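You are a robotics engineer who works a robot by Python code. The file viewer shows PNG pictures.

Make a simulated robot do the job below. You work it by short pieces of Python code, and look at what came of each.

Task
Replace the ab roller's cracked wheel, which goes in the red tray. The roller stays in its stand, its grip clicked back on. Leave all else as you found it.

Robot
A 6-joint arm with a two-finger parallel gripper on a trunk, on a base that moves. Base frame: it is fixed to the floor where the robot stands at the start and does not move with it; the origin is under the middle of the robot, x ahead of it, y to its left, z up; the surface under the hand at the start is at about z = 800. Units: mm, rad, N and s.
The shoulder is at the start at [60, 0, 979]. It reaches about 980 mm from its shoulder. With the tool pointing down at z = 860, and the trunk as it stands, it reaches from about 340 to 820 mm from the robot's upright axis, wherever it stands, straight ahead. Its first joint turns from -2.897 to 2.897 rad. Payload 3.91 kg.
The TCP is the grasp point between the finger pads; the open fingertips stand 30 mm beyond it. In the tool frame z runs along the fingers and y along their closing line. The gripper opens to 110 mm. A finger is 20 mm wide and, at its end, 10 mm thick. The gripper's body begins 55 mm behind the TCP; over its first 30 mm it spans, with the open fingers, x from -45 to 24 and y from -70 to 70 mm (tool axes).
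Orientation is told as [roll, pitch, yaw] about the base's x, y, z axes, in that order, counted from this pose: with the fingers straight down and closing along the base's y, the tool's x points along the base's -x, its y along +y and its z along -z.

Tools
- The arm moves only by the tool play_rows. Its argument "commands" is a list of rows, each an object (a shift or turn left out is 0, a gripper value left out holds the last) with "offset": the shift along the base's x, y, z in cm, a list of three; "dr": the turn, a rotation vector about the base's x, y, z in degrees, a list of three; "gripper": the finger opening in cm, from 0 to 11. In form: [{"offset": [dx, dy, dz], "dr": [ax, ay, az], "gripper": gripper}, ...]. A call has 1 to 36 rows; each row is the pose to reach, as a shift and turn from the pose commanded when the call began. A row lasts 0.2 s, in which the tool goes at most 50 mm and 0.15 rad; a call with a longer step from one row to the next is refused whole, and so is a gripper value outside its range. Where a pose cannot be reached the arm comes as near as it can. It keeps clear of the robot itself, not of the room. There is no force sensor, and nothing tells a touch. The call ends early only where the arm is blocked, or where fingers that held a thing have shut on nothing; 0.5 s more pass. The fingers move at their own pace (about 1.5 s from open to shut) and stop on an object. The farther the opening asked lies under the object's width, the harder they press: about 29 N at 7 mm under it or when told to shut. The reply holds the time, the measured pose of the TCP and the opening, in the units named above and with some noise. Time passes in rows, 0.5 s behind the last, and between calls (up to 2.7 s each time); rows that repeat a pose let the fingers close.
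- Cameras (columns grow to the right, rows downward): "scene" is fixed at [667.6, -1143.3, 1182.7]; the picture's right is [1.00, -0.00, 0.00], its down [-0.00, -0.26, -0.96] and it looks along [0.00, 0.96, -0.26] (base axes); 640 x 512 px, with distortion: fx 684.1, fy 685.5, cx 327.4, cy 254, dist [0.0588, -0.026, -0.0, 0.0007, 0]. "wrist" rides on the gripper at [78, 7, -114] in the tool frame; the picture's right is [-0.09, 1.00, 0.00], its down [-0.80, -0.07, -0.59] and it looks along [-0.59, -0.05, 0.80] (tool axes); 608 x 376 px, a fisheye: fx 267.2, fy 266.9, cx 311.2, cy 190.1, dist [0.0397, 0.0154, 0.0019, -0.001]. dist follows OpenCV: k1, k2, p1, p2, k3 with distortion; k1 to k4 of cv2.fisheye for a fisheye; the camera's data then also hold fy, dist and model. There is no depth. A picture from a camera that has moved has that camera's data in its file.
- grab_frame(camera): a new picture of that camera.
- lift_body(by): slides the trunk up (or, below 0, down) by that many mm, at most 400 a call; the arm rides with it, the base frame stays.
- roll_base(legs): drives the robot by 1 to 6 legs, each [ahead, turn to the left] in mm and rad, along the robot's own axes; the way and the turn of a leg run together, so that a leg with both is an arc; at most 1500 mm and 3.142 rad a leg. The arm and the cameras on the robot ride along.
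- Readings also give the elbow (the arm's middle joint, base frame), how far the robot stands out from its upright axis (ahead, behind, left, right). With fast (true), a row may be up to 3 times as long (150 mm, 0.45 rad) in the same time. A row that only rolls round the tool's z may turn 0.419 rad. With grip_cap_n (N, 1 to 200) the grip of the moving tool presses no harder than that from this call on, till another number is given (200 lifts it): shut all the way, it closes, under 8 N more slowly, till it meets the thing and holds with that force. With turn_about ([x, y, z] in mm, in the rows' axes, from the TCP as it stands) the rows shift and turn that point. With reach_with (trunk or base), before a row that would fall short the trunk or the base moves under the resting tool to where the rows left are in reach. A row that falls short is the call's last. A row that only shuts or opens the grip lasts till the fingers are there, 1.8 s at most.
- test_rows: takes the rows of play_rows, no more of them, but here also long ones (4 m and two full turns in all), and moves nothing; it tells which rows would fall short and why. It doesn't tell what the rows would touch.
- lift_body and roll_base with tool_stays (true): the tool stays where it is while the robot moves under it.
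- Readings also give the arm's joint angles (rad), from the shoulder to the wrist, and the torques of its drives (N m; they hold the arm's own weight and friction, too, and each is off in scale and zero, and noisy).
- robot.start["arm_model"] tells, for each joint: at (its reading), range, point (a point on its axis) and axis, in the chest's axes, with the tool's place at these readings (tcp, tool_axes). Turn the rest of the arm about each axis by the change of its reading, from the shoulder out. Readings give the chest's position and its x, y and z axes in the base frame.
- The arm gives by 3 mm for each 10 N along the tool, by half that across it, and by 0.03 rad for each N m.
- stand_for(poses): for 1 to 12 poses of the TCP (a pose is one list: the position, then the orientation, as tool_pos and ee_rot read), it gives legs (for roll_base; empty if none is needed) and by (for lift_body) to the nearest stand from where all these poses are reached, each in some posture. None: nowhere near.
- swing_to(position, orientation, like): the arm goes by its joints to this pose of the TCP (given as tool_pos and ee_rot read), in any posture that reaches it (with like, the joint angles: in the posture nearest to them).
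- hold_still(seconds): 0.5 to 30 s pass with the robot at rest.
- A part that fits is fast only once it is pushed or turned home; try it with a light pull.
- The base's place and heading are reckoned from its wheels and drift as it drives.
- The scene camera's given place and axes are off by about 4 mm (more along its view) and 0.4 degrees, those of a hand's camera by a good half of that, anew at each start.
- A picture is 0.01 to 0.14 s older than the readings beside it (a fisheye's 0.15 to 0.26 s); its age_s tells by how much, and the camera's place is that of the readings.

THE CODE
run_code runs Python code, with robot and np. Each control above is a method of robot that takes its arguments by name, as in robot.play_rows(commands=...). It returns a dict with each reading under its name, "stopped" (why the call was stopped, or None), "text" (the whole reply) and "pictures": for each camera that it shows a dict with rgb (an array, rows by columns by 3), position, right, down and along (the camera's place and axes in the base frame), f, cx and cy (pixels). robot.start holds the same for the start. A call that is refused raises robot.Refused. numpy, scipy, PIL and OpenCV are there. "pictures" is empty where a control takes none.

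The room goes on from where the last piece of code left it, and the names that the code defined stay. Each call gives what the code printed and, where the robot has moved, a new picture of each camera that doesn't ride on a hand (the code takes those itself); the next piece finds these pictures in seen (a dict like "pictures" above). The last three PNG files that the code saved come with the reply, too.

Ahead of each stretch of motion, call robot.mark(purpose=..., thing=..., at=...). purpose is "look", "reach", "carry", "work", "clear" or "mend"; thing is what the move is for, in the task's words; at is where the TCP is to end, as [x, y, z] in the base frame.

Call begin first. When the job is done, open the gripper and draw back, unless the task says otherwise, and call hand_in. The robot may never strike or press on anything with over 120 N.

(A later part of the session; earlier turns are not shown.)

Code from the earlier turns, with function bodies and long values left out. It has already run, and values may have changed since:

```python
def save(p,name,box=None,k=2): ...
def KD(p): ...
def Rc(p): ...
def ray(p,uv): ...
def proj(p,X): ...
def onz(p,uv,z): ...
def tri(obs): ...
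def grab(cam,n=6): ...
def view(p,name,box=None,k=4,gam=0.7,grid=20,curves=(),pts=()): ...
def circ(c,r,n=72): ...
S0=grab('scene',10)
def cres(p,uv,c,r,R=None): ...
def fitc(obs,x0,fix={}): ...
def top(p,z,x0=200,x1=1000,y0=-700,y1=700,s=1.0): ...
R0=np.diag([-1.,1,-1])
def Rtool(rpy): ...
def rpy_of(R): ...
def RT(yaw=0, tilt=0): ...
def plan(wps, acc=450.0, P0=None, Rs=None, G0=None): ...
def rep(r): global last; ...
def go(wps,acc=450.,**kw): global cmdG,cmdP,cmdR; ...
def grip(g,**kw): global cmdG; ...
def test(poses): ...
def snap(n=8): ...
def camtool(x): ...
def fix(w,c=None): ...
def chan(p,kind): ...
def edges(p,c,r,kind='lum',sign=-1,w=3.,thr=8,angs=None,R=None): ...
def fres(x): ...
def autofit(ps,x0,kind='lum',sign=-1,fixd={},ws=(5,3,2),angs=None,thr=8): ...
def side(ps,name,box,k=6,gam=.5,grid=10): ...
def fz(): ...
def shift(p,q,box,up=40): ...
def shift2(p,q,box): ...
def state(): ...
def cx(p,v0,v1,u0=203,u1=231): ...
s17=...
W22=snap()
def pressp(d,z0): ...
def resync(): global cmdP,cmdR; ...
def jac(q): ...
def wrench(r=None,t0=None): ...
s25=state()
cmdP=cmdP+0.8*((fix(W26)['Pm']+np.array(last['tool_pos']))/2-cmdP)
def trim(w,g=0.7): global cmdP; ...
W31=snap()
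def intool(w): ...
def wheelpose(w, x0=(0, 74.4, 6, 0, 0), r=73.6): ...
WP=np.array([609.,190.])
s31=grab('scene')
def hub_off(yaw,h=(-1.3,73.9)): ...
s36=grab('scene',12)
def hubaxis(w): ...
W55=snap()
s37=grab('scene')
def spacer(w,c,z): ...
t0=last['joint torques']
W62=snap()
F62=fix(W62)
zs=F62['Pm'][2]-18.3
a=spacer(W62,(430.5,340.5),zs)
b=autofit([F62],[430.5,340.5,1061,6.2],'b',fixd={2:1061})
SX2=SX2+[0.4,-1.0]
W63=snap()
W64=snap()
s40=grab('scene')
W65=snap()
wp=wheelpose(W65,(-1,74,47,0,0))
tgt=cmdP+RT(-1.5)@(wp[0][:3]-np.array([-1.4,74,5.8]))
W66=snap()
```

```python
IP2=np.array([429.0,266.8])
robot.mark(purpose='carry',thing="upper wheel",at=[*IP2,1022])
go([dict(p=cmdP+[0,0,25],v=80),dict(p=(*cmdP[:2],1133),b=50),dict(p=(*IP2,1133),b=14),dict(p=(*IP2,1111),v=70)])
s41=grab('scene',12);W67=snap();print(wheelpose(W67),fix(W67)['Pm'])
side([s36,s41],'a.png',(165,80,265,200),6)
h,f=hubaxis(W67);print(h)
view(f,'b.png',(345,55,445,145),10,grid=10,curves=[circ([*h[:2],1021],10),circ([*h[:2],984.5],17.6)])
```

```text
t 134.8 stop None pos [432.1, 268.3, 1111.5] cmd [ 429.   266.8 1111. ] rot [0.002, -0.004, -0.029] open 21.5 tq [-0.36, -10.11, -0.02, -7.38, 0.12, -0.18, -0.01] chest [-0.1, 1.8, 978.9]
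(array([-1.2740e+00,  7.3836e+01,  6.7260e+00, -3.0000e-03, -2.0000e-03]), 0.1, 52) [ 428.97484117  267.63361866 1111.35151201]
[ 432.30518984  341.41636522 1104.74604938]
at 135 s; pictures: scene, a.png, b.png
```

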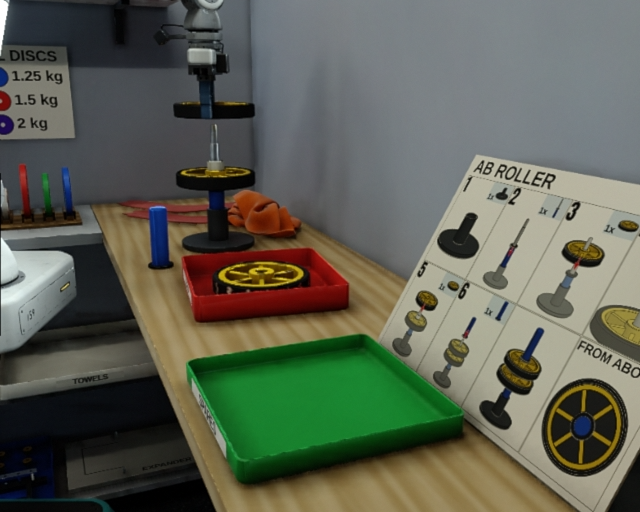

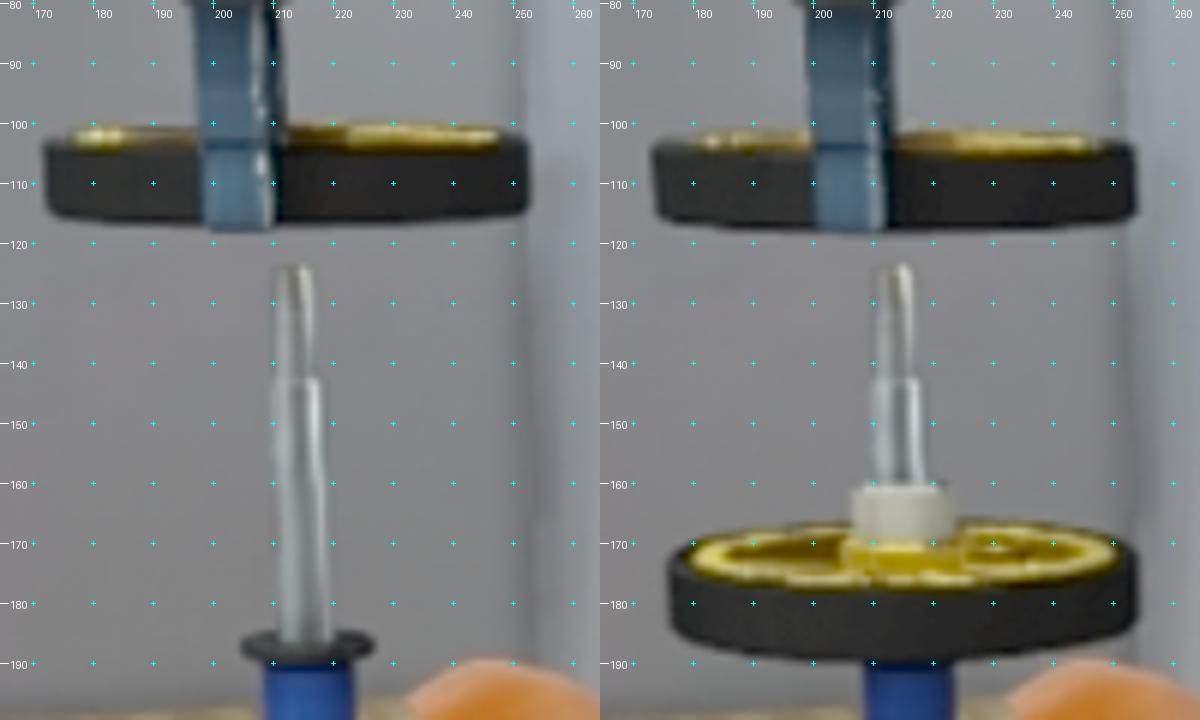

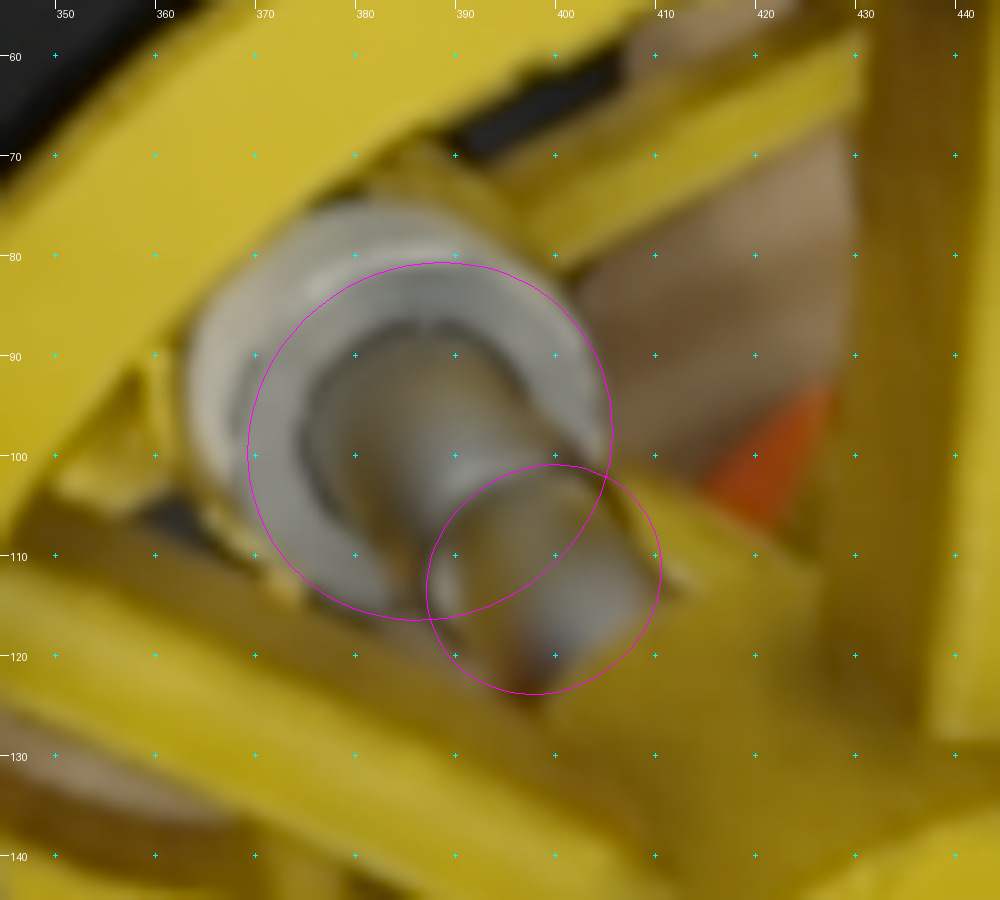

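```python
IP2=IP2+[-0.8,-0.6];t0=last['joint torques']
go([dict(p=(*IP2,1103),v=30),dict(p=(*IP2,1091),v=25),dict(p=(*IP2,1063.5),v=50)]);print(wrench(t0=t0))
W68=snap();h,f=hubaxis(W68);print(h,f['Pm'],wheelpose(W68))
side([W55,W68],'a.png',(410,140,480,205),10,.7,10)
s42=grab('scene');side([s37,s42],'b.png',(165,100,265,200),6)
```

```text
t 136.9 stop None pos [429.6, 266.4, 1063.7] cmd [ 428.2  266.2 1063.5] rot [0.002, -0.004, -0.029] open 21.5 tq [-0.2, -9.87, -0.06, -7.43, 0.18, -0.1, 0.02] chest [-0.0, 1.8, 978.9]
[ 0.8   0.22  0.14 -0.05  0.26 -0.03]
[ 432.37768855  340.35459645 1056.0788479 ] [ 429.12130539  266.54870189 1062.75047121] (array([-1.282e+00,  7.386e+01,  6.744e+00, -3.000e-03, -2.000e-03]), 0.1, 50)
at 137 s; pictures: scene, a.png, b.png
```

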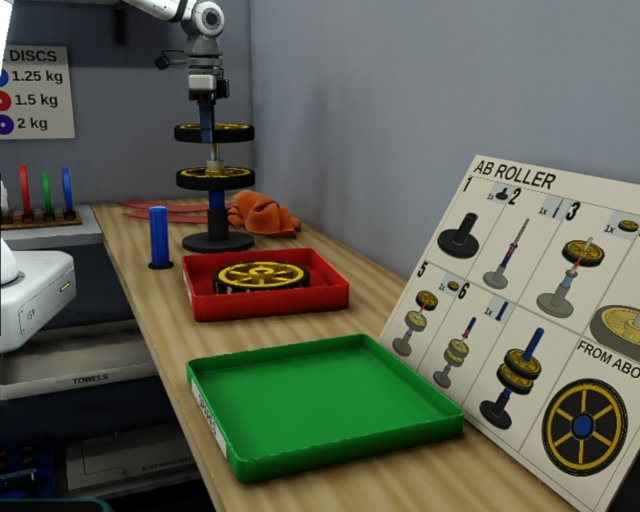

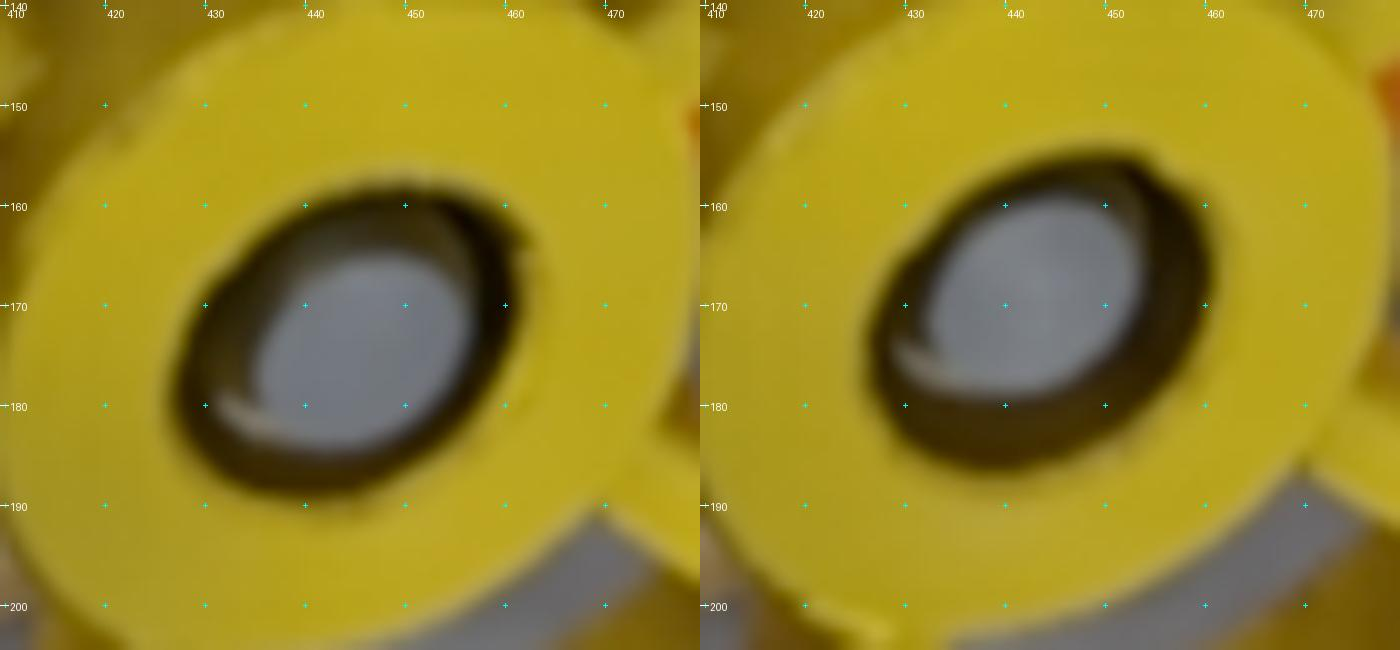

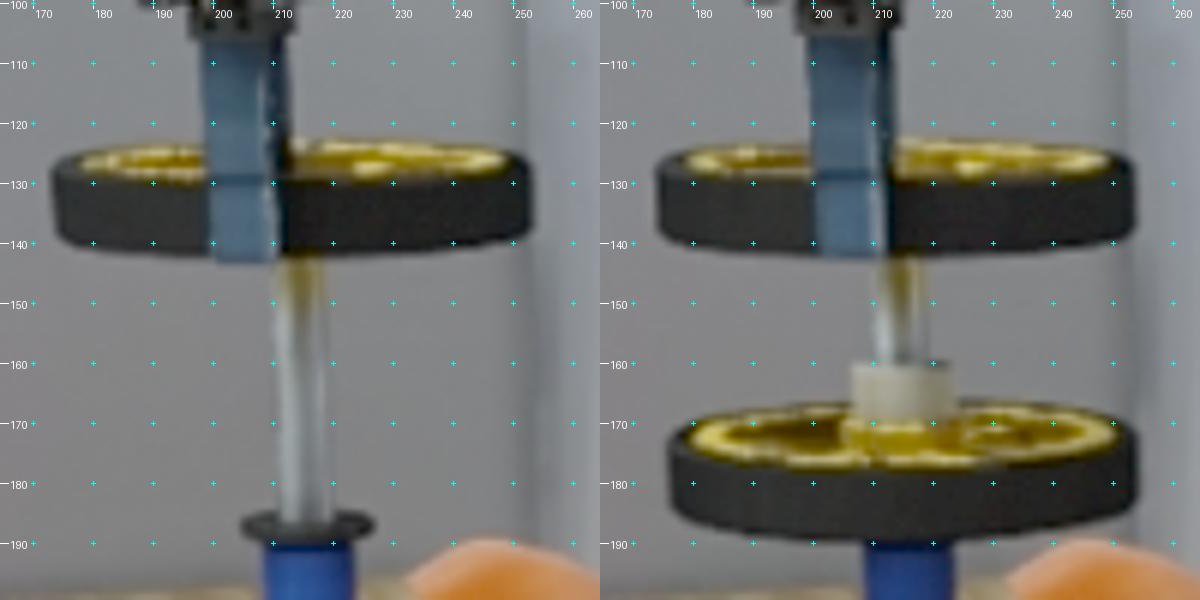

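```python
IP2=IP2+[-1.1,-0.3];t0=last['joint torques']
go([dict(p=(*IP2,1062.5),v=8),dict(p=(*IP2,1052),v=15)]);print(wrench(t0=t0))
W69=snap();wp=wheelpose(W69);print(wp)
if last['tool_pos'][2]<1054 and wp[0][2]>6:
    go([dict(p=(*IP2,1031),v=55),dict(p=(*IP2,1021.5),v=25)]);print(wrench(t0=t0))
    W70=snap();print(wheelpose(W70),fix(W70)['Pm'])
    side([W31,W70],'a.png',(240,0,580,300),2.3,.7,20)
else: view(W69,'a.png',(240,0,580,300),3)
s43=grab('scene');side([s25,s43],'b.png',(165,100,265,260),6)
```

```text
t 138.2 stop None pos [427.6, 267.3, 1052.9] cmd [ 427.1  265.9 1052. ] rot [0.002, -0.006, -0.029] open 21.5 tq [0.24, -10.06, -0.03, -6.98, 0.21, -0.19, -0.03] chest [-0.2, 1.8, 978.9]
[-0.89 -1.98 -0.93  0.5  -0.22  0.05]
(array([-1.2930e+00,  7.3956e+01,  6.9410e+00, -5.0000e-03, -3.0000e-03]), 0.11, 52)
t 139.5 stop None pos [428.8, 266.1, 1023.4] cmd [ 427.1  265.9 1021.5] rot [0.006, -0.005, -0.031] open 21.5 tq [-0.1, -10.06, -0.13, -6.69, -0.02, -0.13, 0.03] chest [-0.2, 1.7, 978.9]
[-2.09 -1.75 -1.14  0.19 -0.59 -0.01]
(array([-1.2670e+00,  7.3861e+01,  6.6100e+00, -1.0000e-03, -4.0000e-03]), 0.11, 52) [ 427.90272373  265.56059376 1022.2072091 ]
at 140 s; pictures: scene, a.png, b.png
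```

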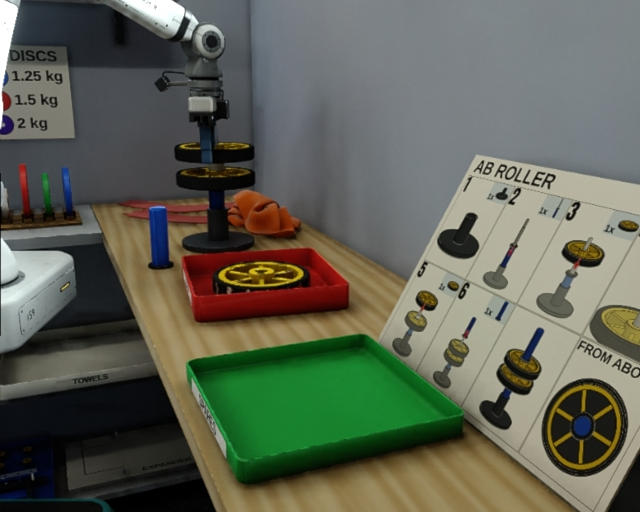

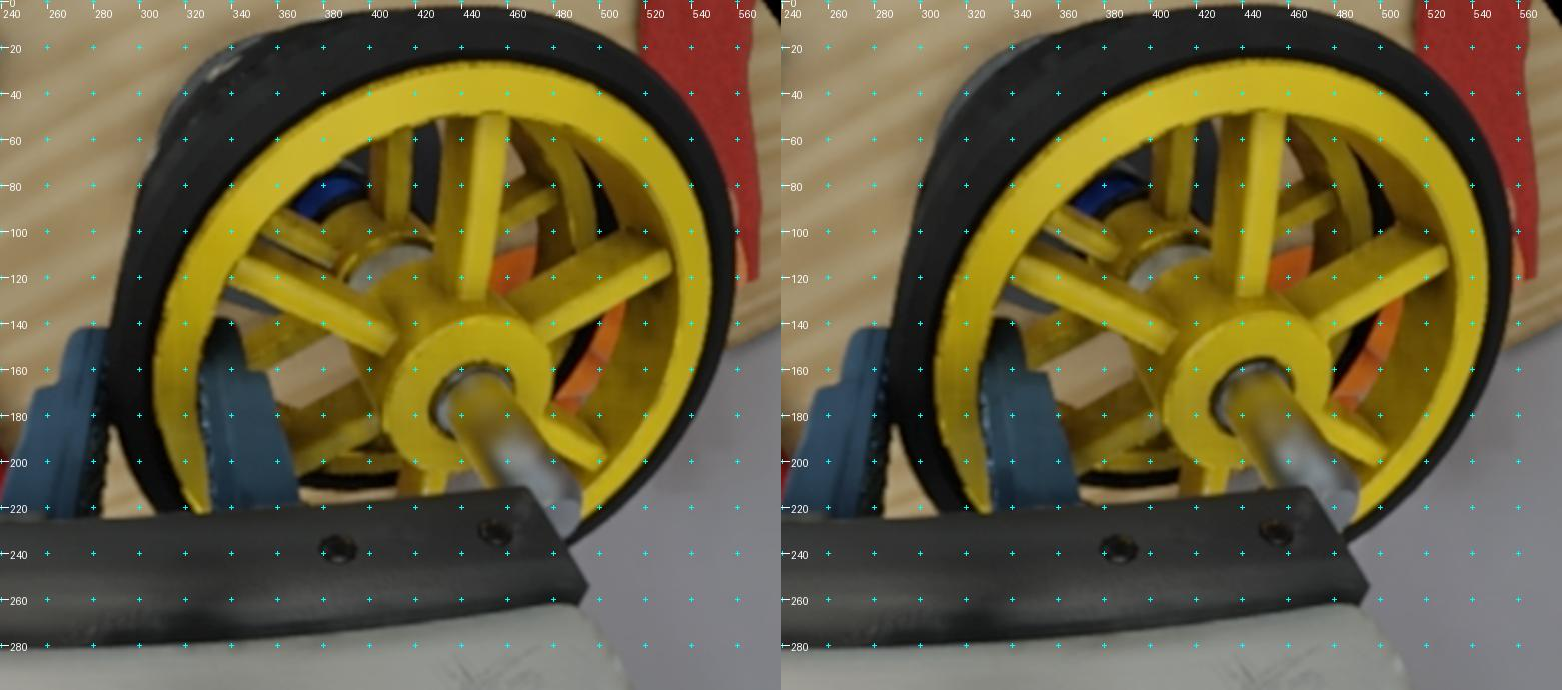

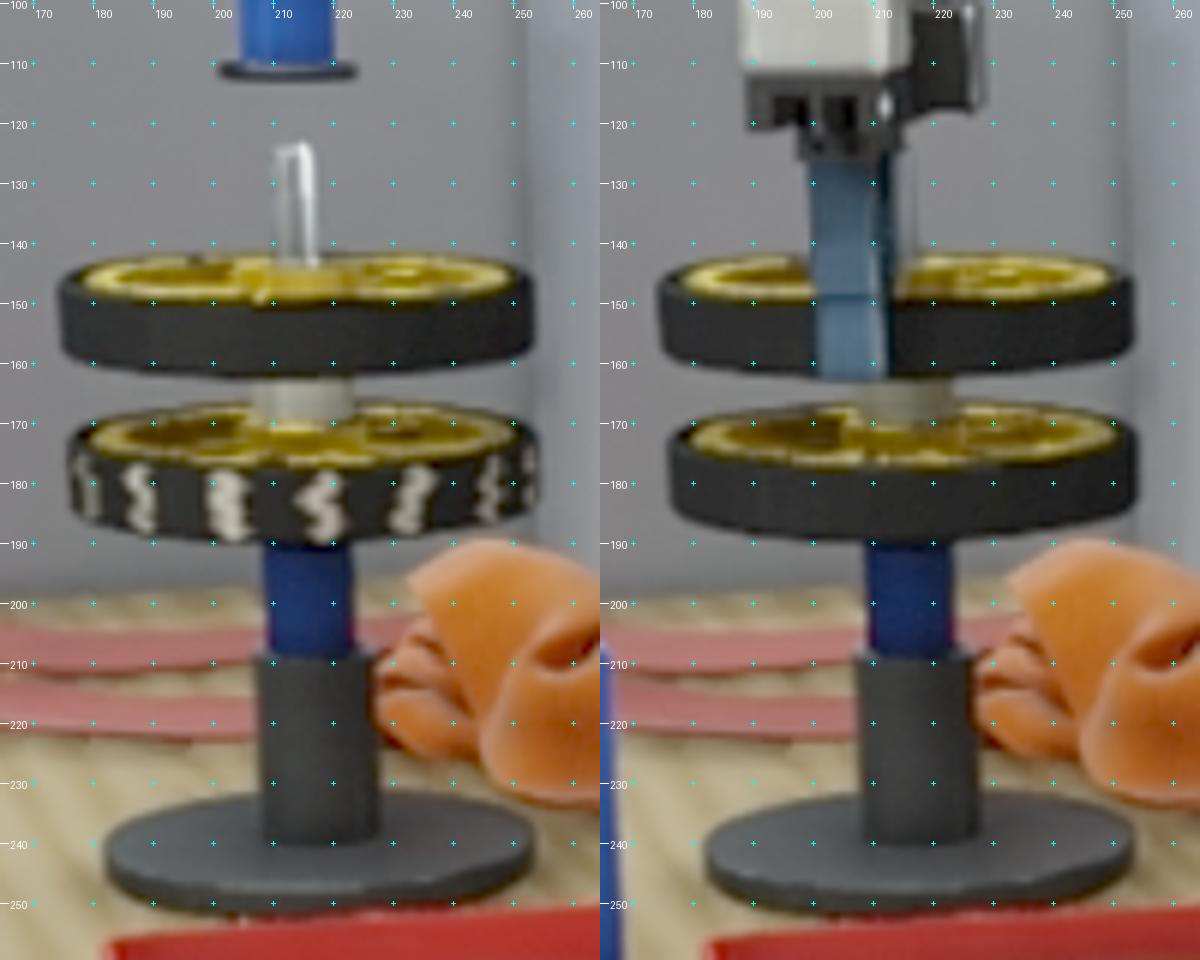

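```python
robot.mark(purpose='clear',thing="upper wheel",at=[*IP2,1080])
grip(42)
W71=snap();print(hubaxis(W71)[0])
robot.mark(purpose='reach',thing="ab roller's grip",at=[345.3,165.8,876])
go([dict(p=(*IP2,1082),v=110,b=18),dict(p=(350,175,1080),R=R0,b=45,g=64),dict(p=(345.3,165.8,990),b=10),dict(p=(345.3,165.8,958),v=110)])
W72=snap();F72=fix(W72)
fl=autofit([F72],[345.3,165.8,799.4,25],'lum',1,fixd={2:799.4},angs=np.arange(100,261,6));print(F72['Pm'],fl)
view(F72,'a.png',(220,20,400,200),5,grid=10,curves=[circ(fl[0][:3],25),circ([*fl[0][:2],913],16.5)])
```

```text
t 140.3 stop None pos [428.9, 266.3, 1023.2] cmd [ 427.1  265.9 1021.5] rot [0.006, -0.005, -0.031] open 42.3 tq [0.08, -9.76, -0.14, -6.23, 0.05, -0.04, -0.01] chest [-0.2, 1.8, 978.9]
[ 431.18507993  339.36780795 1016.3034326 ]
t 142.9 stop None pos [344.9, 165.5, 957.2] cmd [345.3 165.8 958. ] rot [0.001, -0.008, 0.001] open 64.4 tq [-0.17, -6.17, -0.09, -5.53, 0.0, -0.04, 0.03] chest [-0.3, 1.8, 978.9]
[345.00712058 164.4330342  957.72246495] (array([342.9, 164.7, 799.4,  24.4]), np.float64(0.11), [27])
at 143 s; pictures: scene, a.png
```

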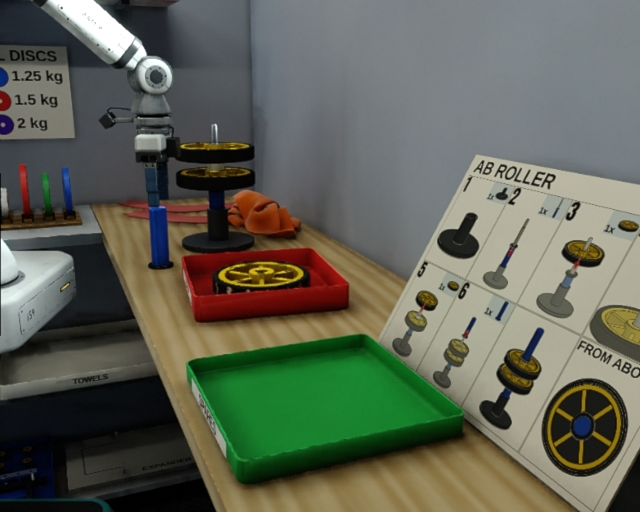

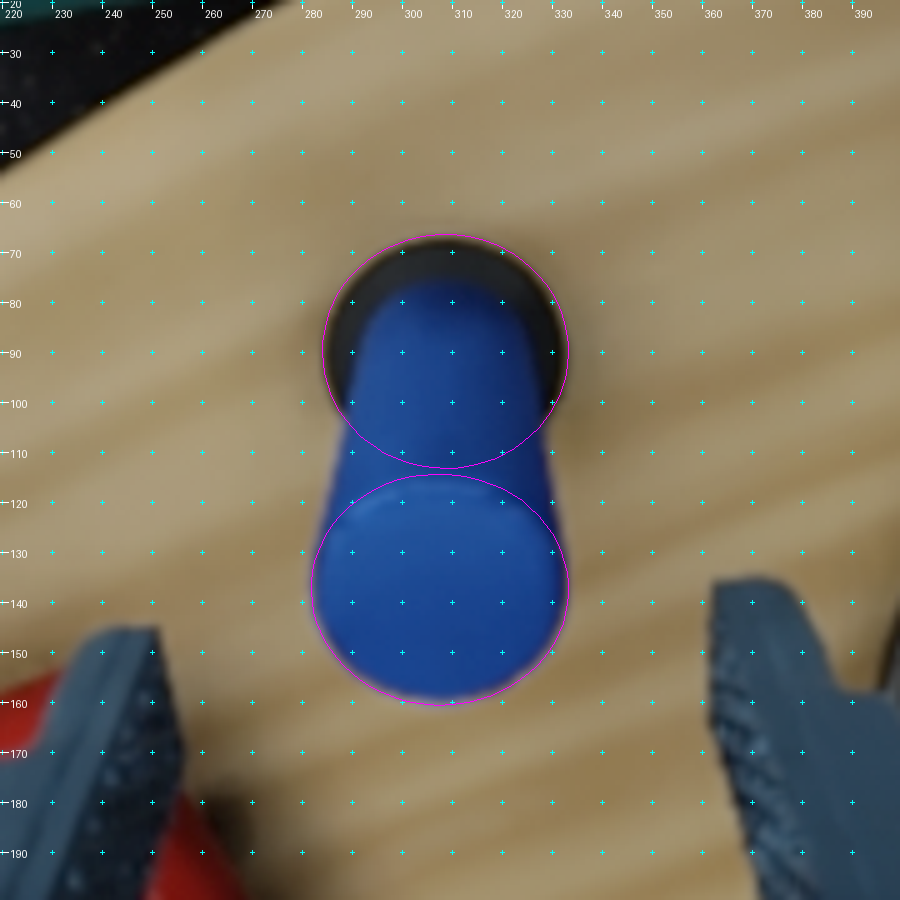

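```python
GP2=np.array([344.,166.])
go([dict(p=(*GP2,930),v=90,b=8),dict(p=(*GP2,877.5),v=90)])
grip(0)
W73=snap();GZ2=(last['tool_pos'][2]+fix(W73)['Pm'][2])/2;print(GZ2)
assert 32<last['opening']<35
AX2=np.array([430.3,339.9])
robot.mark(purpose='carry',thing="ab roller's grip",at=[*AX2,1102])
go([dict(p=(*GP2,900),v=90),dict(p=(*GP2,1170),b=70),dict(p=(*AX2,1170),b=14),dict(p=(*AX2,1149),v=70)])
W74=snap(12);F74=fix(W74);s44=grab('scene',16)
def gripaxis(w):
    f=fix(w); z=f['Pm'][2]-(GZ2-799.4)
    return autofit([f],[*f['Pm'][:2],z,25],'lum',1,fixd={2:z},angs=np.arange(80,281,5))
print(F74['Pm'],'flange',gripaxis(W74),'on bench',gripaxis(W73))
print('wheel',autofit([F74],[431,340,1016,73.8],fixd={2:1016.3}))
print('wheel at first: ',autofit([fix(W22)],[431,340,1016,73.8],fixd={2:1016.3}),autofit([fix(W22)],[431,340,1025,25],'lum',1,fixd={2:1025},angs=np.arange(80,281,5)))
view(F74,'a.png',(250,55,370,160),8,grid=10)
side([s25,s44],'b.png',(195,95,235,150),16,.7,10)
```

```text
t 144.6 stop None pos [344.1, 168.9, 878.2] cmd [344.  166.  877.5] rot [0.001, -0.008, 0.001] open 64.4 tq [0.22, -7.22, -0.13, -4.23, 0.09, -0.09, -0.02] chest [-0.3, 1.7, 978.9]
t 145.6 stop None pos [344.4, 169.0, 878.4] cmd [344.  166.  877.5] rot [-0.001, -0.008, 0.001] open 33.0 tq [0.03, -7.04, -0.01, -4.43, 0.04, -0.03, -0.02] chest [-0.2, 1.8, 978.9]
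877.7123543992565
t 149.3 stop None pos [429.3, 341.2, 1149.5] cmd [ 430.3  339.9 1149. ] rot [0.001, -0.008, 0.001] open 33.0 tq [-0.05, -10.53, -0.01, -6.63, 0.02, -0.07, -0.01] chest [-0.2, 1.7, 978.9]
[ 430.31065531  340.10483788 1149.15924137] flange (array([ 431.7,  340. , 1070.8,   24.8]), np.float64(0.4), [37]) on bench (array([345.2, 166.1, 798.7,  25.1]), np.float64(0.27), [41])
wheel (array([ 430.8,  339.8, 1016.3,   73.8]), np.float64(0.23), [55])
wheel at first:  (array([ 429. ,  337.8, 1016.3,   73.7]), np.float64(0.27), [53]) (array([ 429.2,  338.4, 1025. ,   24.9]), np.float64(0.3), [41])
at 149 s; pictures: scene, a.png, b.png
```

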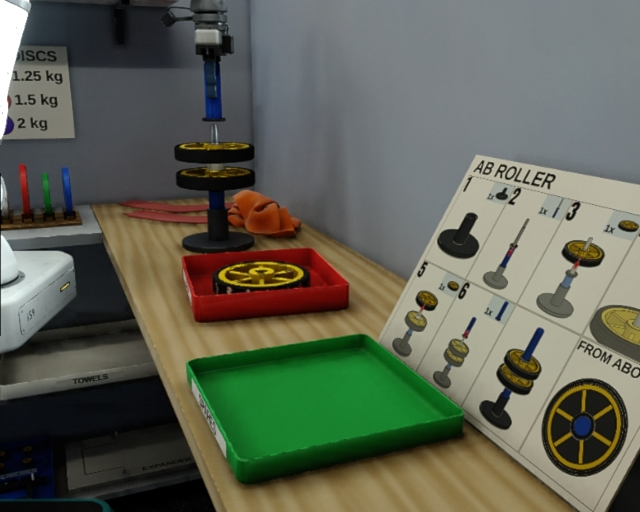

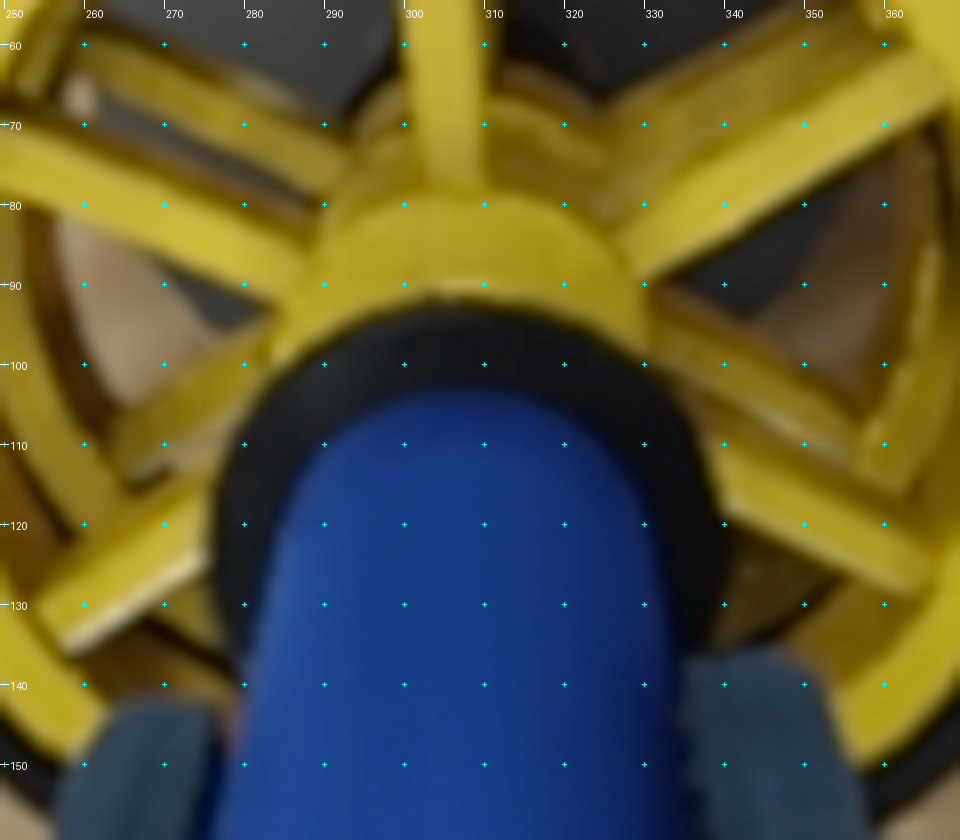

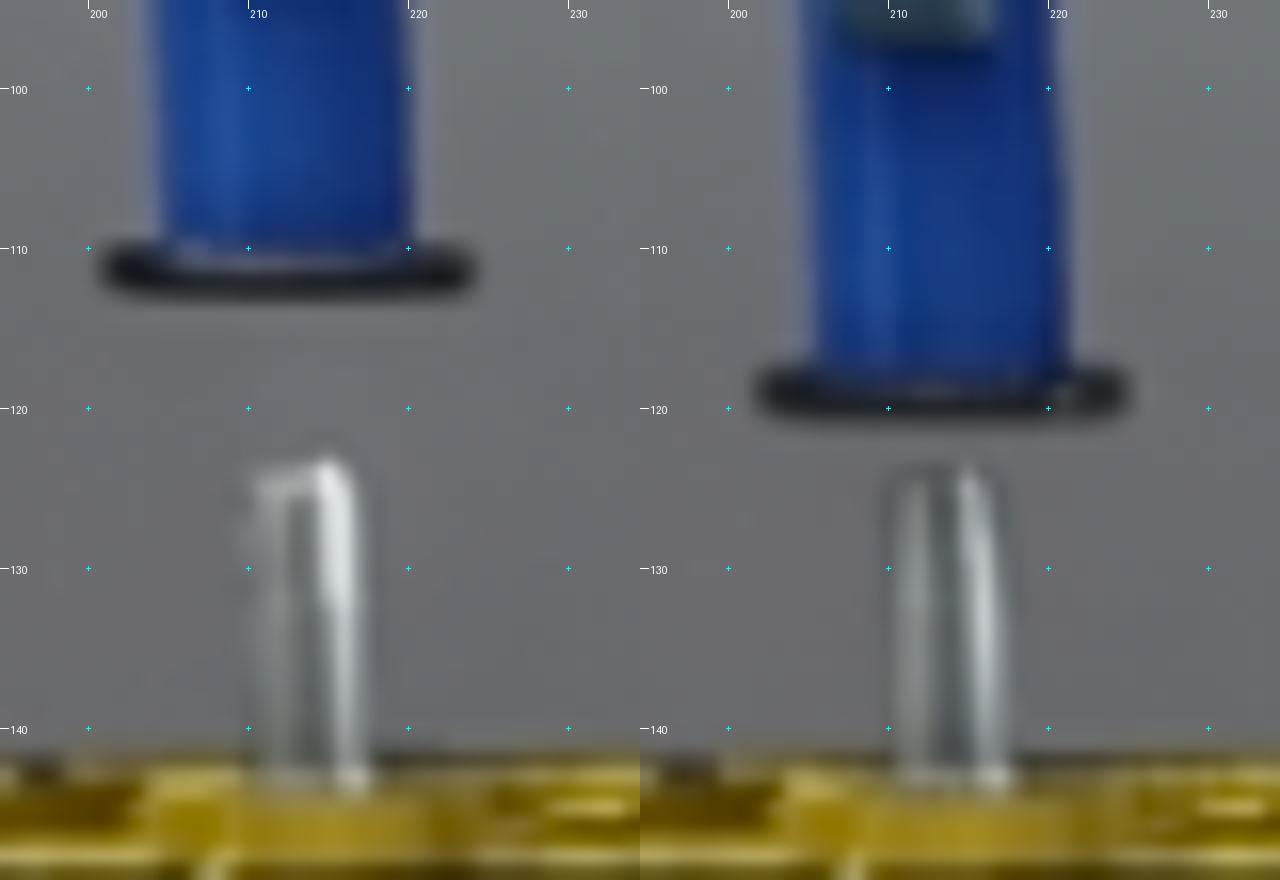

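```python
AX2=AX2+[-0.4,0]
def gstate():
    s=grab('scene',8)
    print('   wrench',wrench(),{n:float((-2.1*shift(S0,s,b,12)[1]).round(1)) for n,b in dict(stand=(180,226,228,249),top=(170,146,256,162)).items()}); return s
go([dict(p=(*AX2,1134),v=15)]);s45=gstate()
if last['tool_pos'][2]<1136.5:
    go([dict(p=(*AX2,1112),v=40),dict(p=(*AX2,1102),v=20)]);s46=gstate()
else: s46=s45
W75=snap()
side([s17,s45,s46],'a.png',(185,70,245,170),8,.6,10)
side([W22,W75],'b.png',(230,20,390,240),3.5,.5)
```

```text
t 150.9 stop None pos [432.1, 340.6, 1132.6] cmd [ 429.9  339.9 1134. ] rot [0.002, -0.004, 0.003] open 33.0 tq [0.04, -11.0, -0.16, -7.17, -0.08, 0.07, 0.0] chest [-0.2, 1.8, 978.9]
   wrench [ 0.6   0.56  1.09 -0.24  0.08 -0.01] {'stand': 0.1, 'top': -0.1}
t 152.4 stop None pos [431.0, 340.4, 1102.9] cmd [ 429.9  339.9 1102. ] rot [0.004, -0.008, 0.002] open 33.0 tq [0.02, -10.08, -0.02, -5.45, -0.11, 0.15, 0.01] chest [-0.4, 1.7, 979.0]
   wrench [-2.02 -1.78 -2.94  0.16 -0.43 -0.02] {'stand': 0.1, 'top': -0.2}
at 152 s; pictures: scene, a.png, b.png
```

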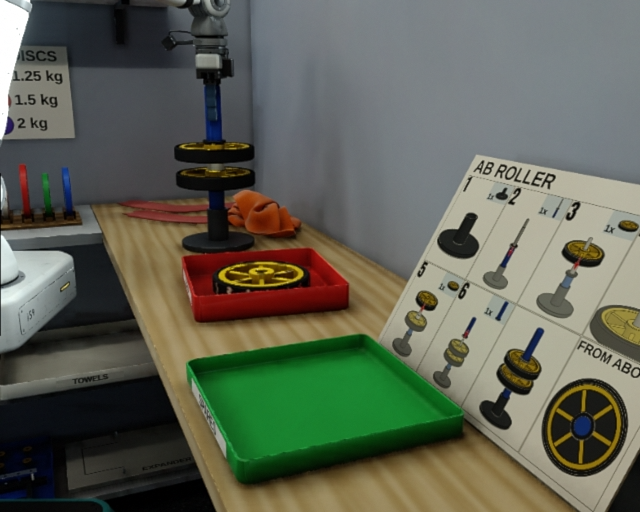

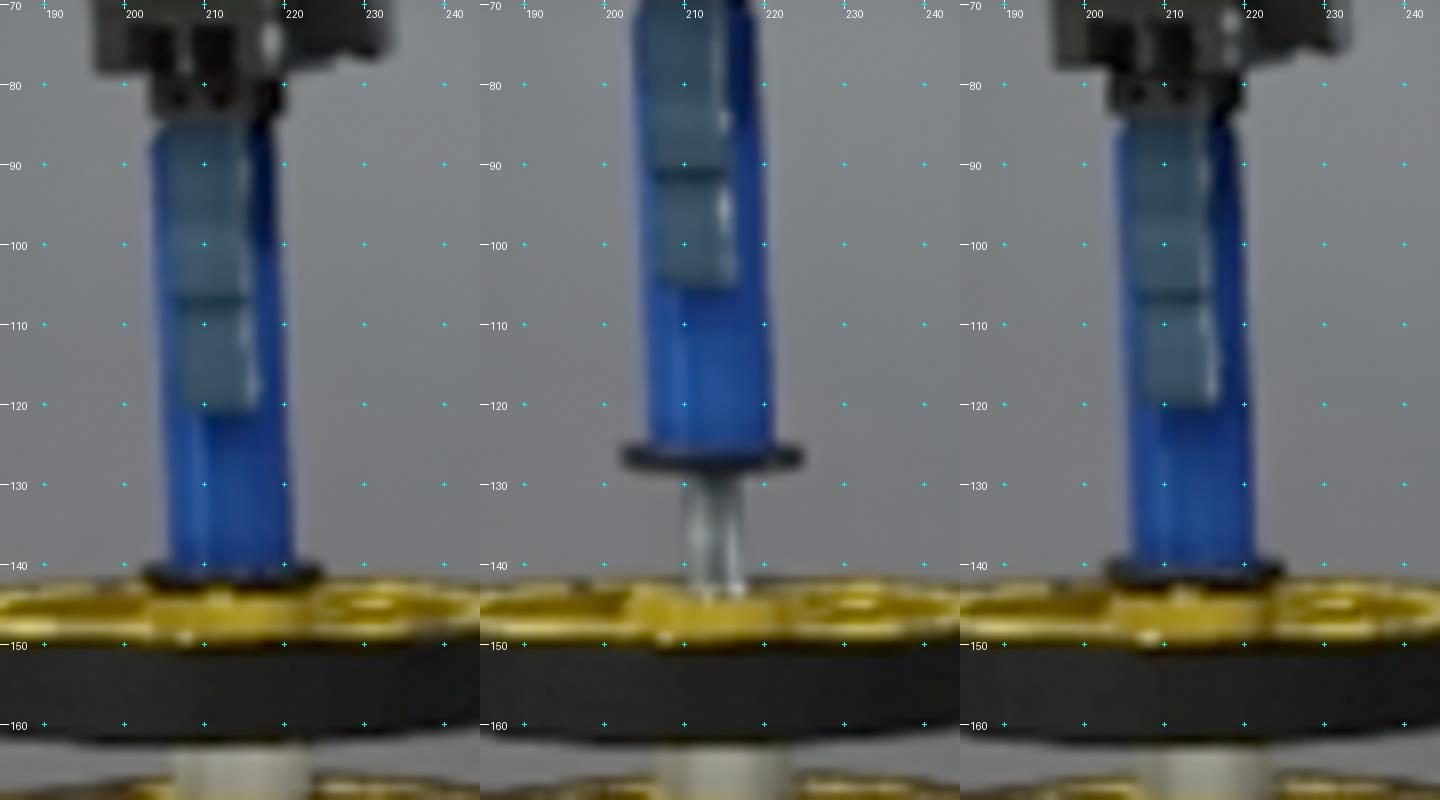

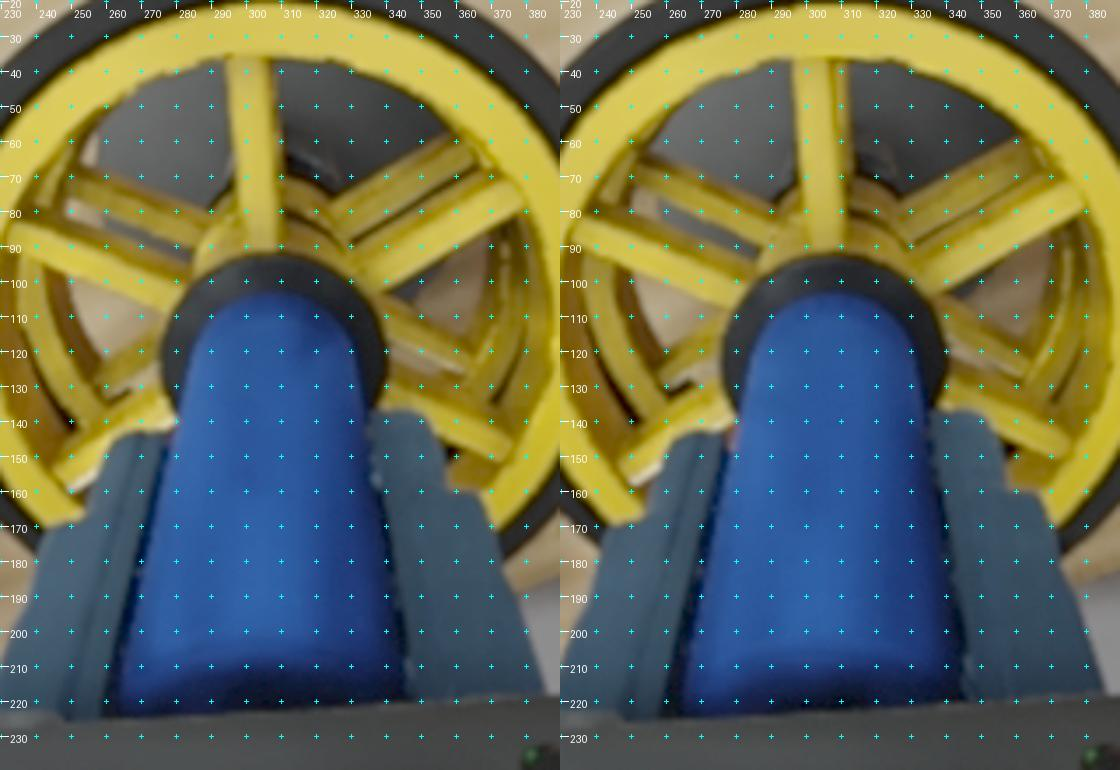

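```python
AX3=np.array([430.8,340.3])
robot.mark(purpose='work',thing="ab roller's grip",at=[*AX3,1102])
go([dict(p=(AX3[0]+1.5,AX3[1]+1.1,1084),v=30)]);s47=gstate()
go([dict(p=(*AX3,1102),v=40),dict(p=(*AX3,1109),v=12)]);s48=gstate()
W76=snap()
side([s17,s47,s48],'a.png',(185,70,245,220),7,.6,10)
side([W75,W76],'b.png',(230,20,390,240),3.5,.5)
```

```text
t 153.4 stop None pos [430.9, 340.1, 1102.8] cmd [ 432.3  341.4 1084. ] rot [0.003, -0.008, 0.001] open 33.1 tq [-0.06, 2.55, -0.02, 4.59, -0.11, -0.66, -0.05] chest [-2.2, -2.0, 981.2]
   wrench [ -4.69  -4.18 -31.89   1.23  -1.61   0.04] {'stand': 0.2, 'top': -0.2}
t 154.9 stop None pos [430.2, 342.0, 1105.9] cmd [ 430.8  340.3 1109. ] rot [0.0, -0.008, 0.003] open 32.6 tq [0.24, -13.87, -0.21, -9.07, 0.13, 0.08, -0.04] chest [0.7, 0.9, 979.3]
   wrench [ 0.4  -0.28  6.3   0.09  0.2   0.03] {'stand': 0.1, 'top': 4.9}
at 155 s; pictures: scene, a.png, b.png
```

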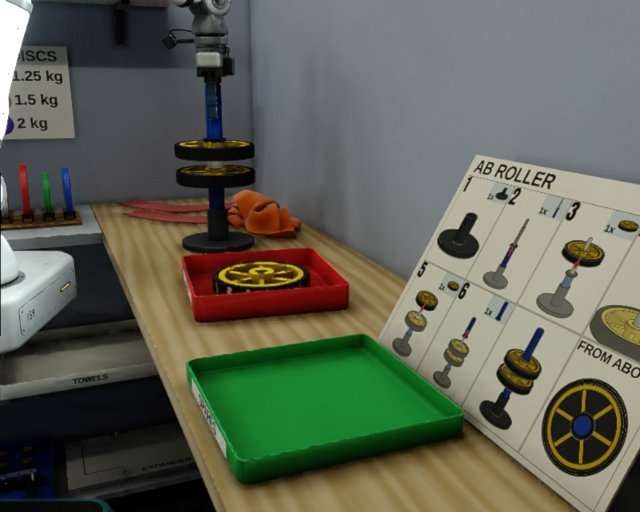

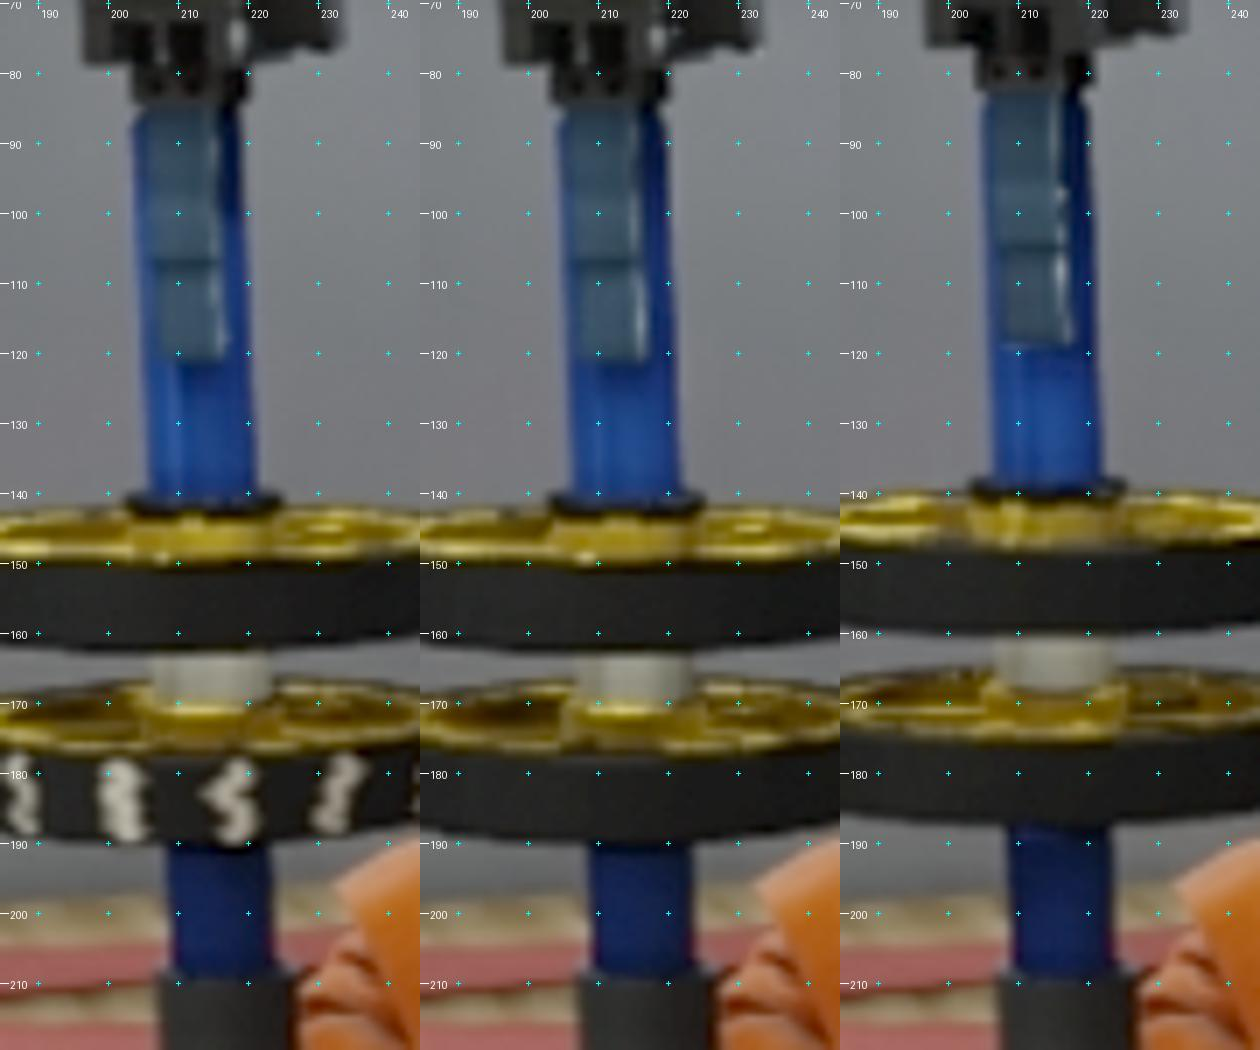

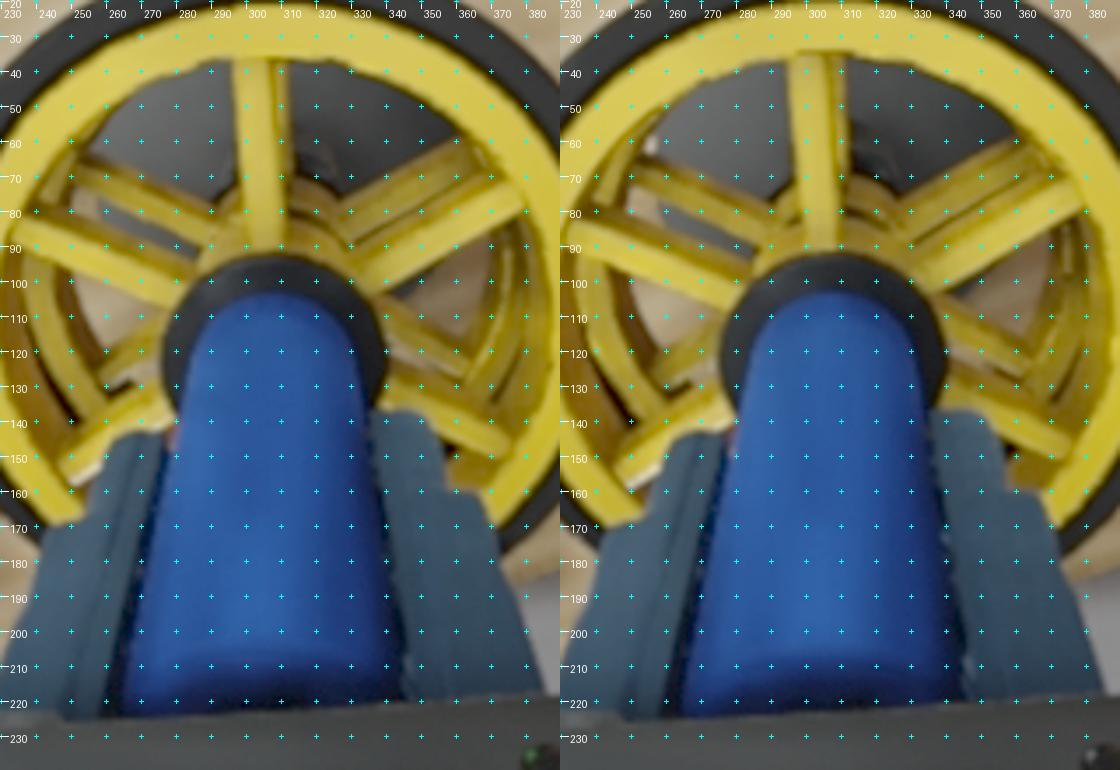

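```python
robot.mark(purpose='work',thing="ab roller",at=[*AX3,1102])
go([dict(p=(*AX3,1103),v=20),dict(p=(AX3[0]+1.3,AX3[1]+.9,1085),v=30)]);s49=gstate()
robot.mark(purpose='clear',thing="ab roller's grip",at=[395,230,1215])
go([dict(p=(*AX3,1099),v=40)]);gstate()
grip(70)
go([dict(p=(*AX3,1212),v=130,b=22),dict(p=(395,230,1215),g=110)])
s50=grab('scene',12);W77=snap()
print({n:(2.1*shift(S0,s50,b,12)).round(1) for n,b in dict(stand=(180,226,228,249),top=(170,146,256,162),grip=(198,80,228,100),red=(186,296,352,326),green=(225,440,468,490),cloth=(232,190,275,225),bands=(115,196,180,224),sheet=(480,160,600,260)).items()})
side([S0,s50],'a.png',(165,70,265,260),6,.6,10)
view(W77,'b.png',k=2,grid=0)
```

```text
t 156.2 stop None pos [429.6, 339.9, 1101.3] cmd [ 432.1  341.2 1085. ] rot [0.003, -0.009, 0.003] open 32.6 tq [0.68, 0.99, -0.09, 2.71, 0.01, -0.78, -0.04] chest [-1.9, -0.9, 979.3]
   wrench [ -1.95  -3.63 -27.45   1.28  -1.04   0.04] {'stand': 0.2, 'top': -0.2}
t 157.0 stop None pos [429.8, 340.4, 1101.4] cmd [ 430.8  340.3 1099. ] rot [0.0, -0.008, 0.005] open 32.6 tq [0.1, -9.59, 0.03, -5.99, 0.08, -0.09, 0.0] chest [0.4, 0.0, 979.0]
   wrench [ 0.2   0.02 -2.52  0.1  -0.02 -0.01] {'stand': 0.1, 'top': -0.1}
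t 158.0 stop None pos [431.7, 341.6, 1100.3] cmd [ 430.8  340.3 1099. ] rot [0.002, -0.008, 0.005] open 70.1 tq [0.02, -11.01, -0.14, -6.76, 0.03, -0.02, -0.01] chest [0.5, 0.1, 979.4]
t 160.2 stop None pos [395.0, 230.0, 1215.1] cmd [ 395.  230. 1215.] rot [0.005, -0.011, 0.002] open 109.7 tq [-0.11, -7.21, -0.01, -6.53, -0.06, 0.07, 0.0] chest [0.4, -0.1, 979.4]
{'stand': array([ 0.1, -0.2]), 'top': array([-1.4, -0.1]), 'grip': array([-0.9, -0.9]), 'red': array([0., 0.]), 'green': array([0. , 0.7]), 'cloth': array([0., 0.]), 'bands': array([-0.1, -0.2]), 'sheet': array([ 0., -0.])}
at 160 s; pictures: scene, a.png, b.png
```

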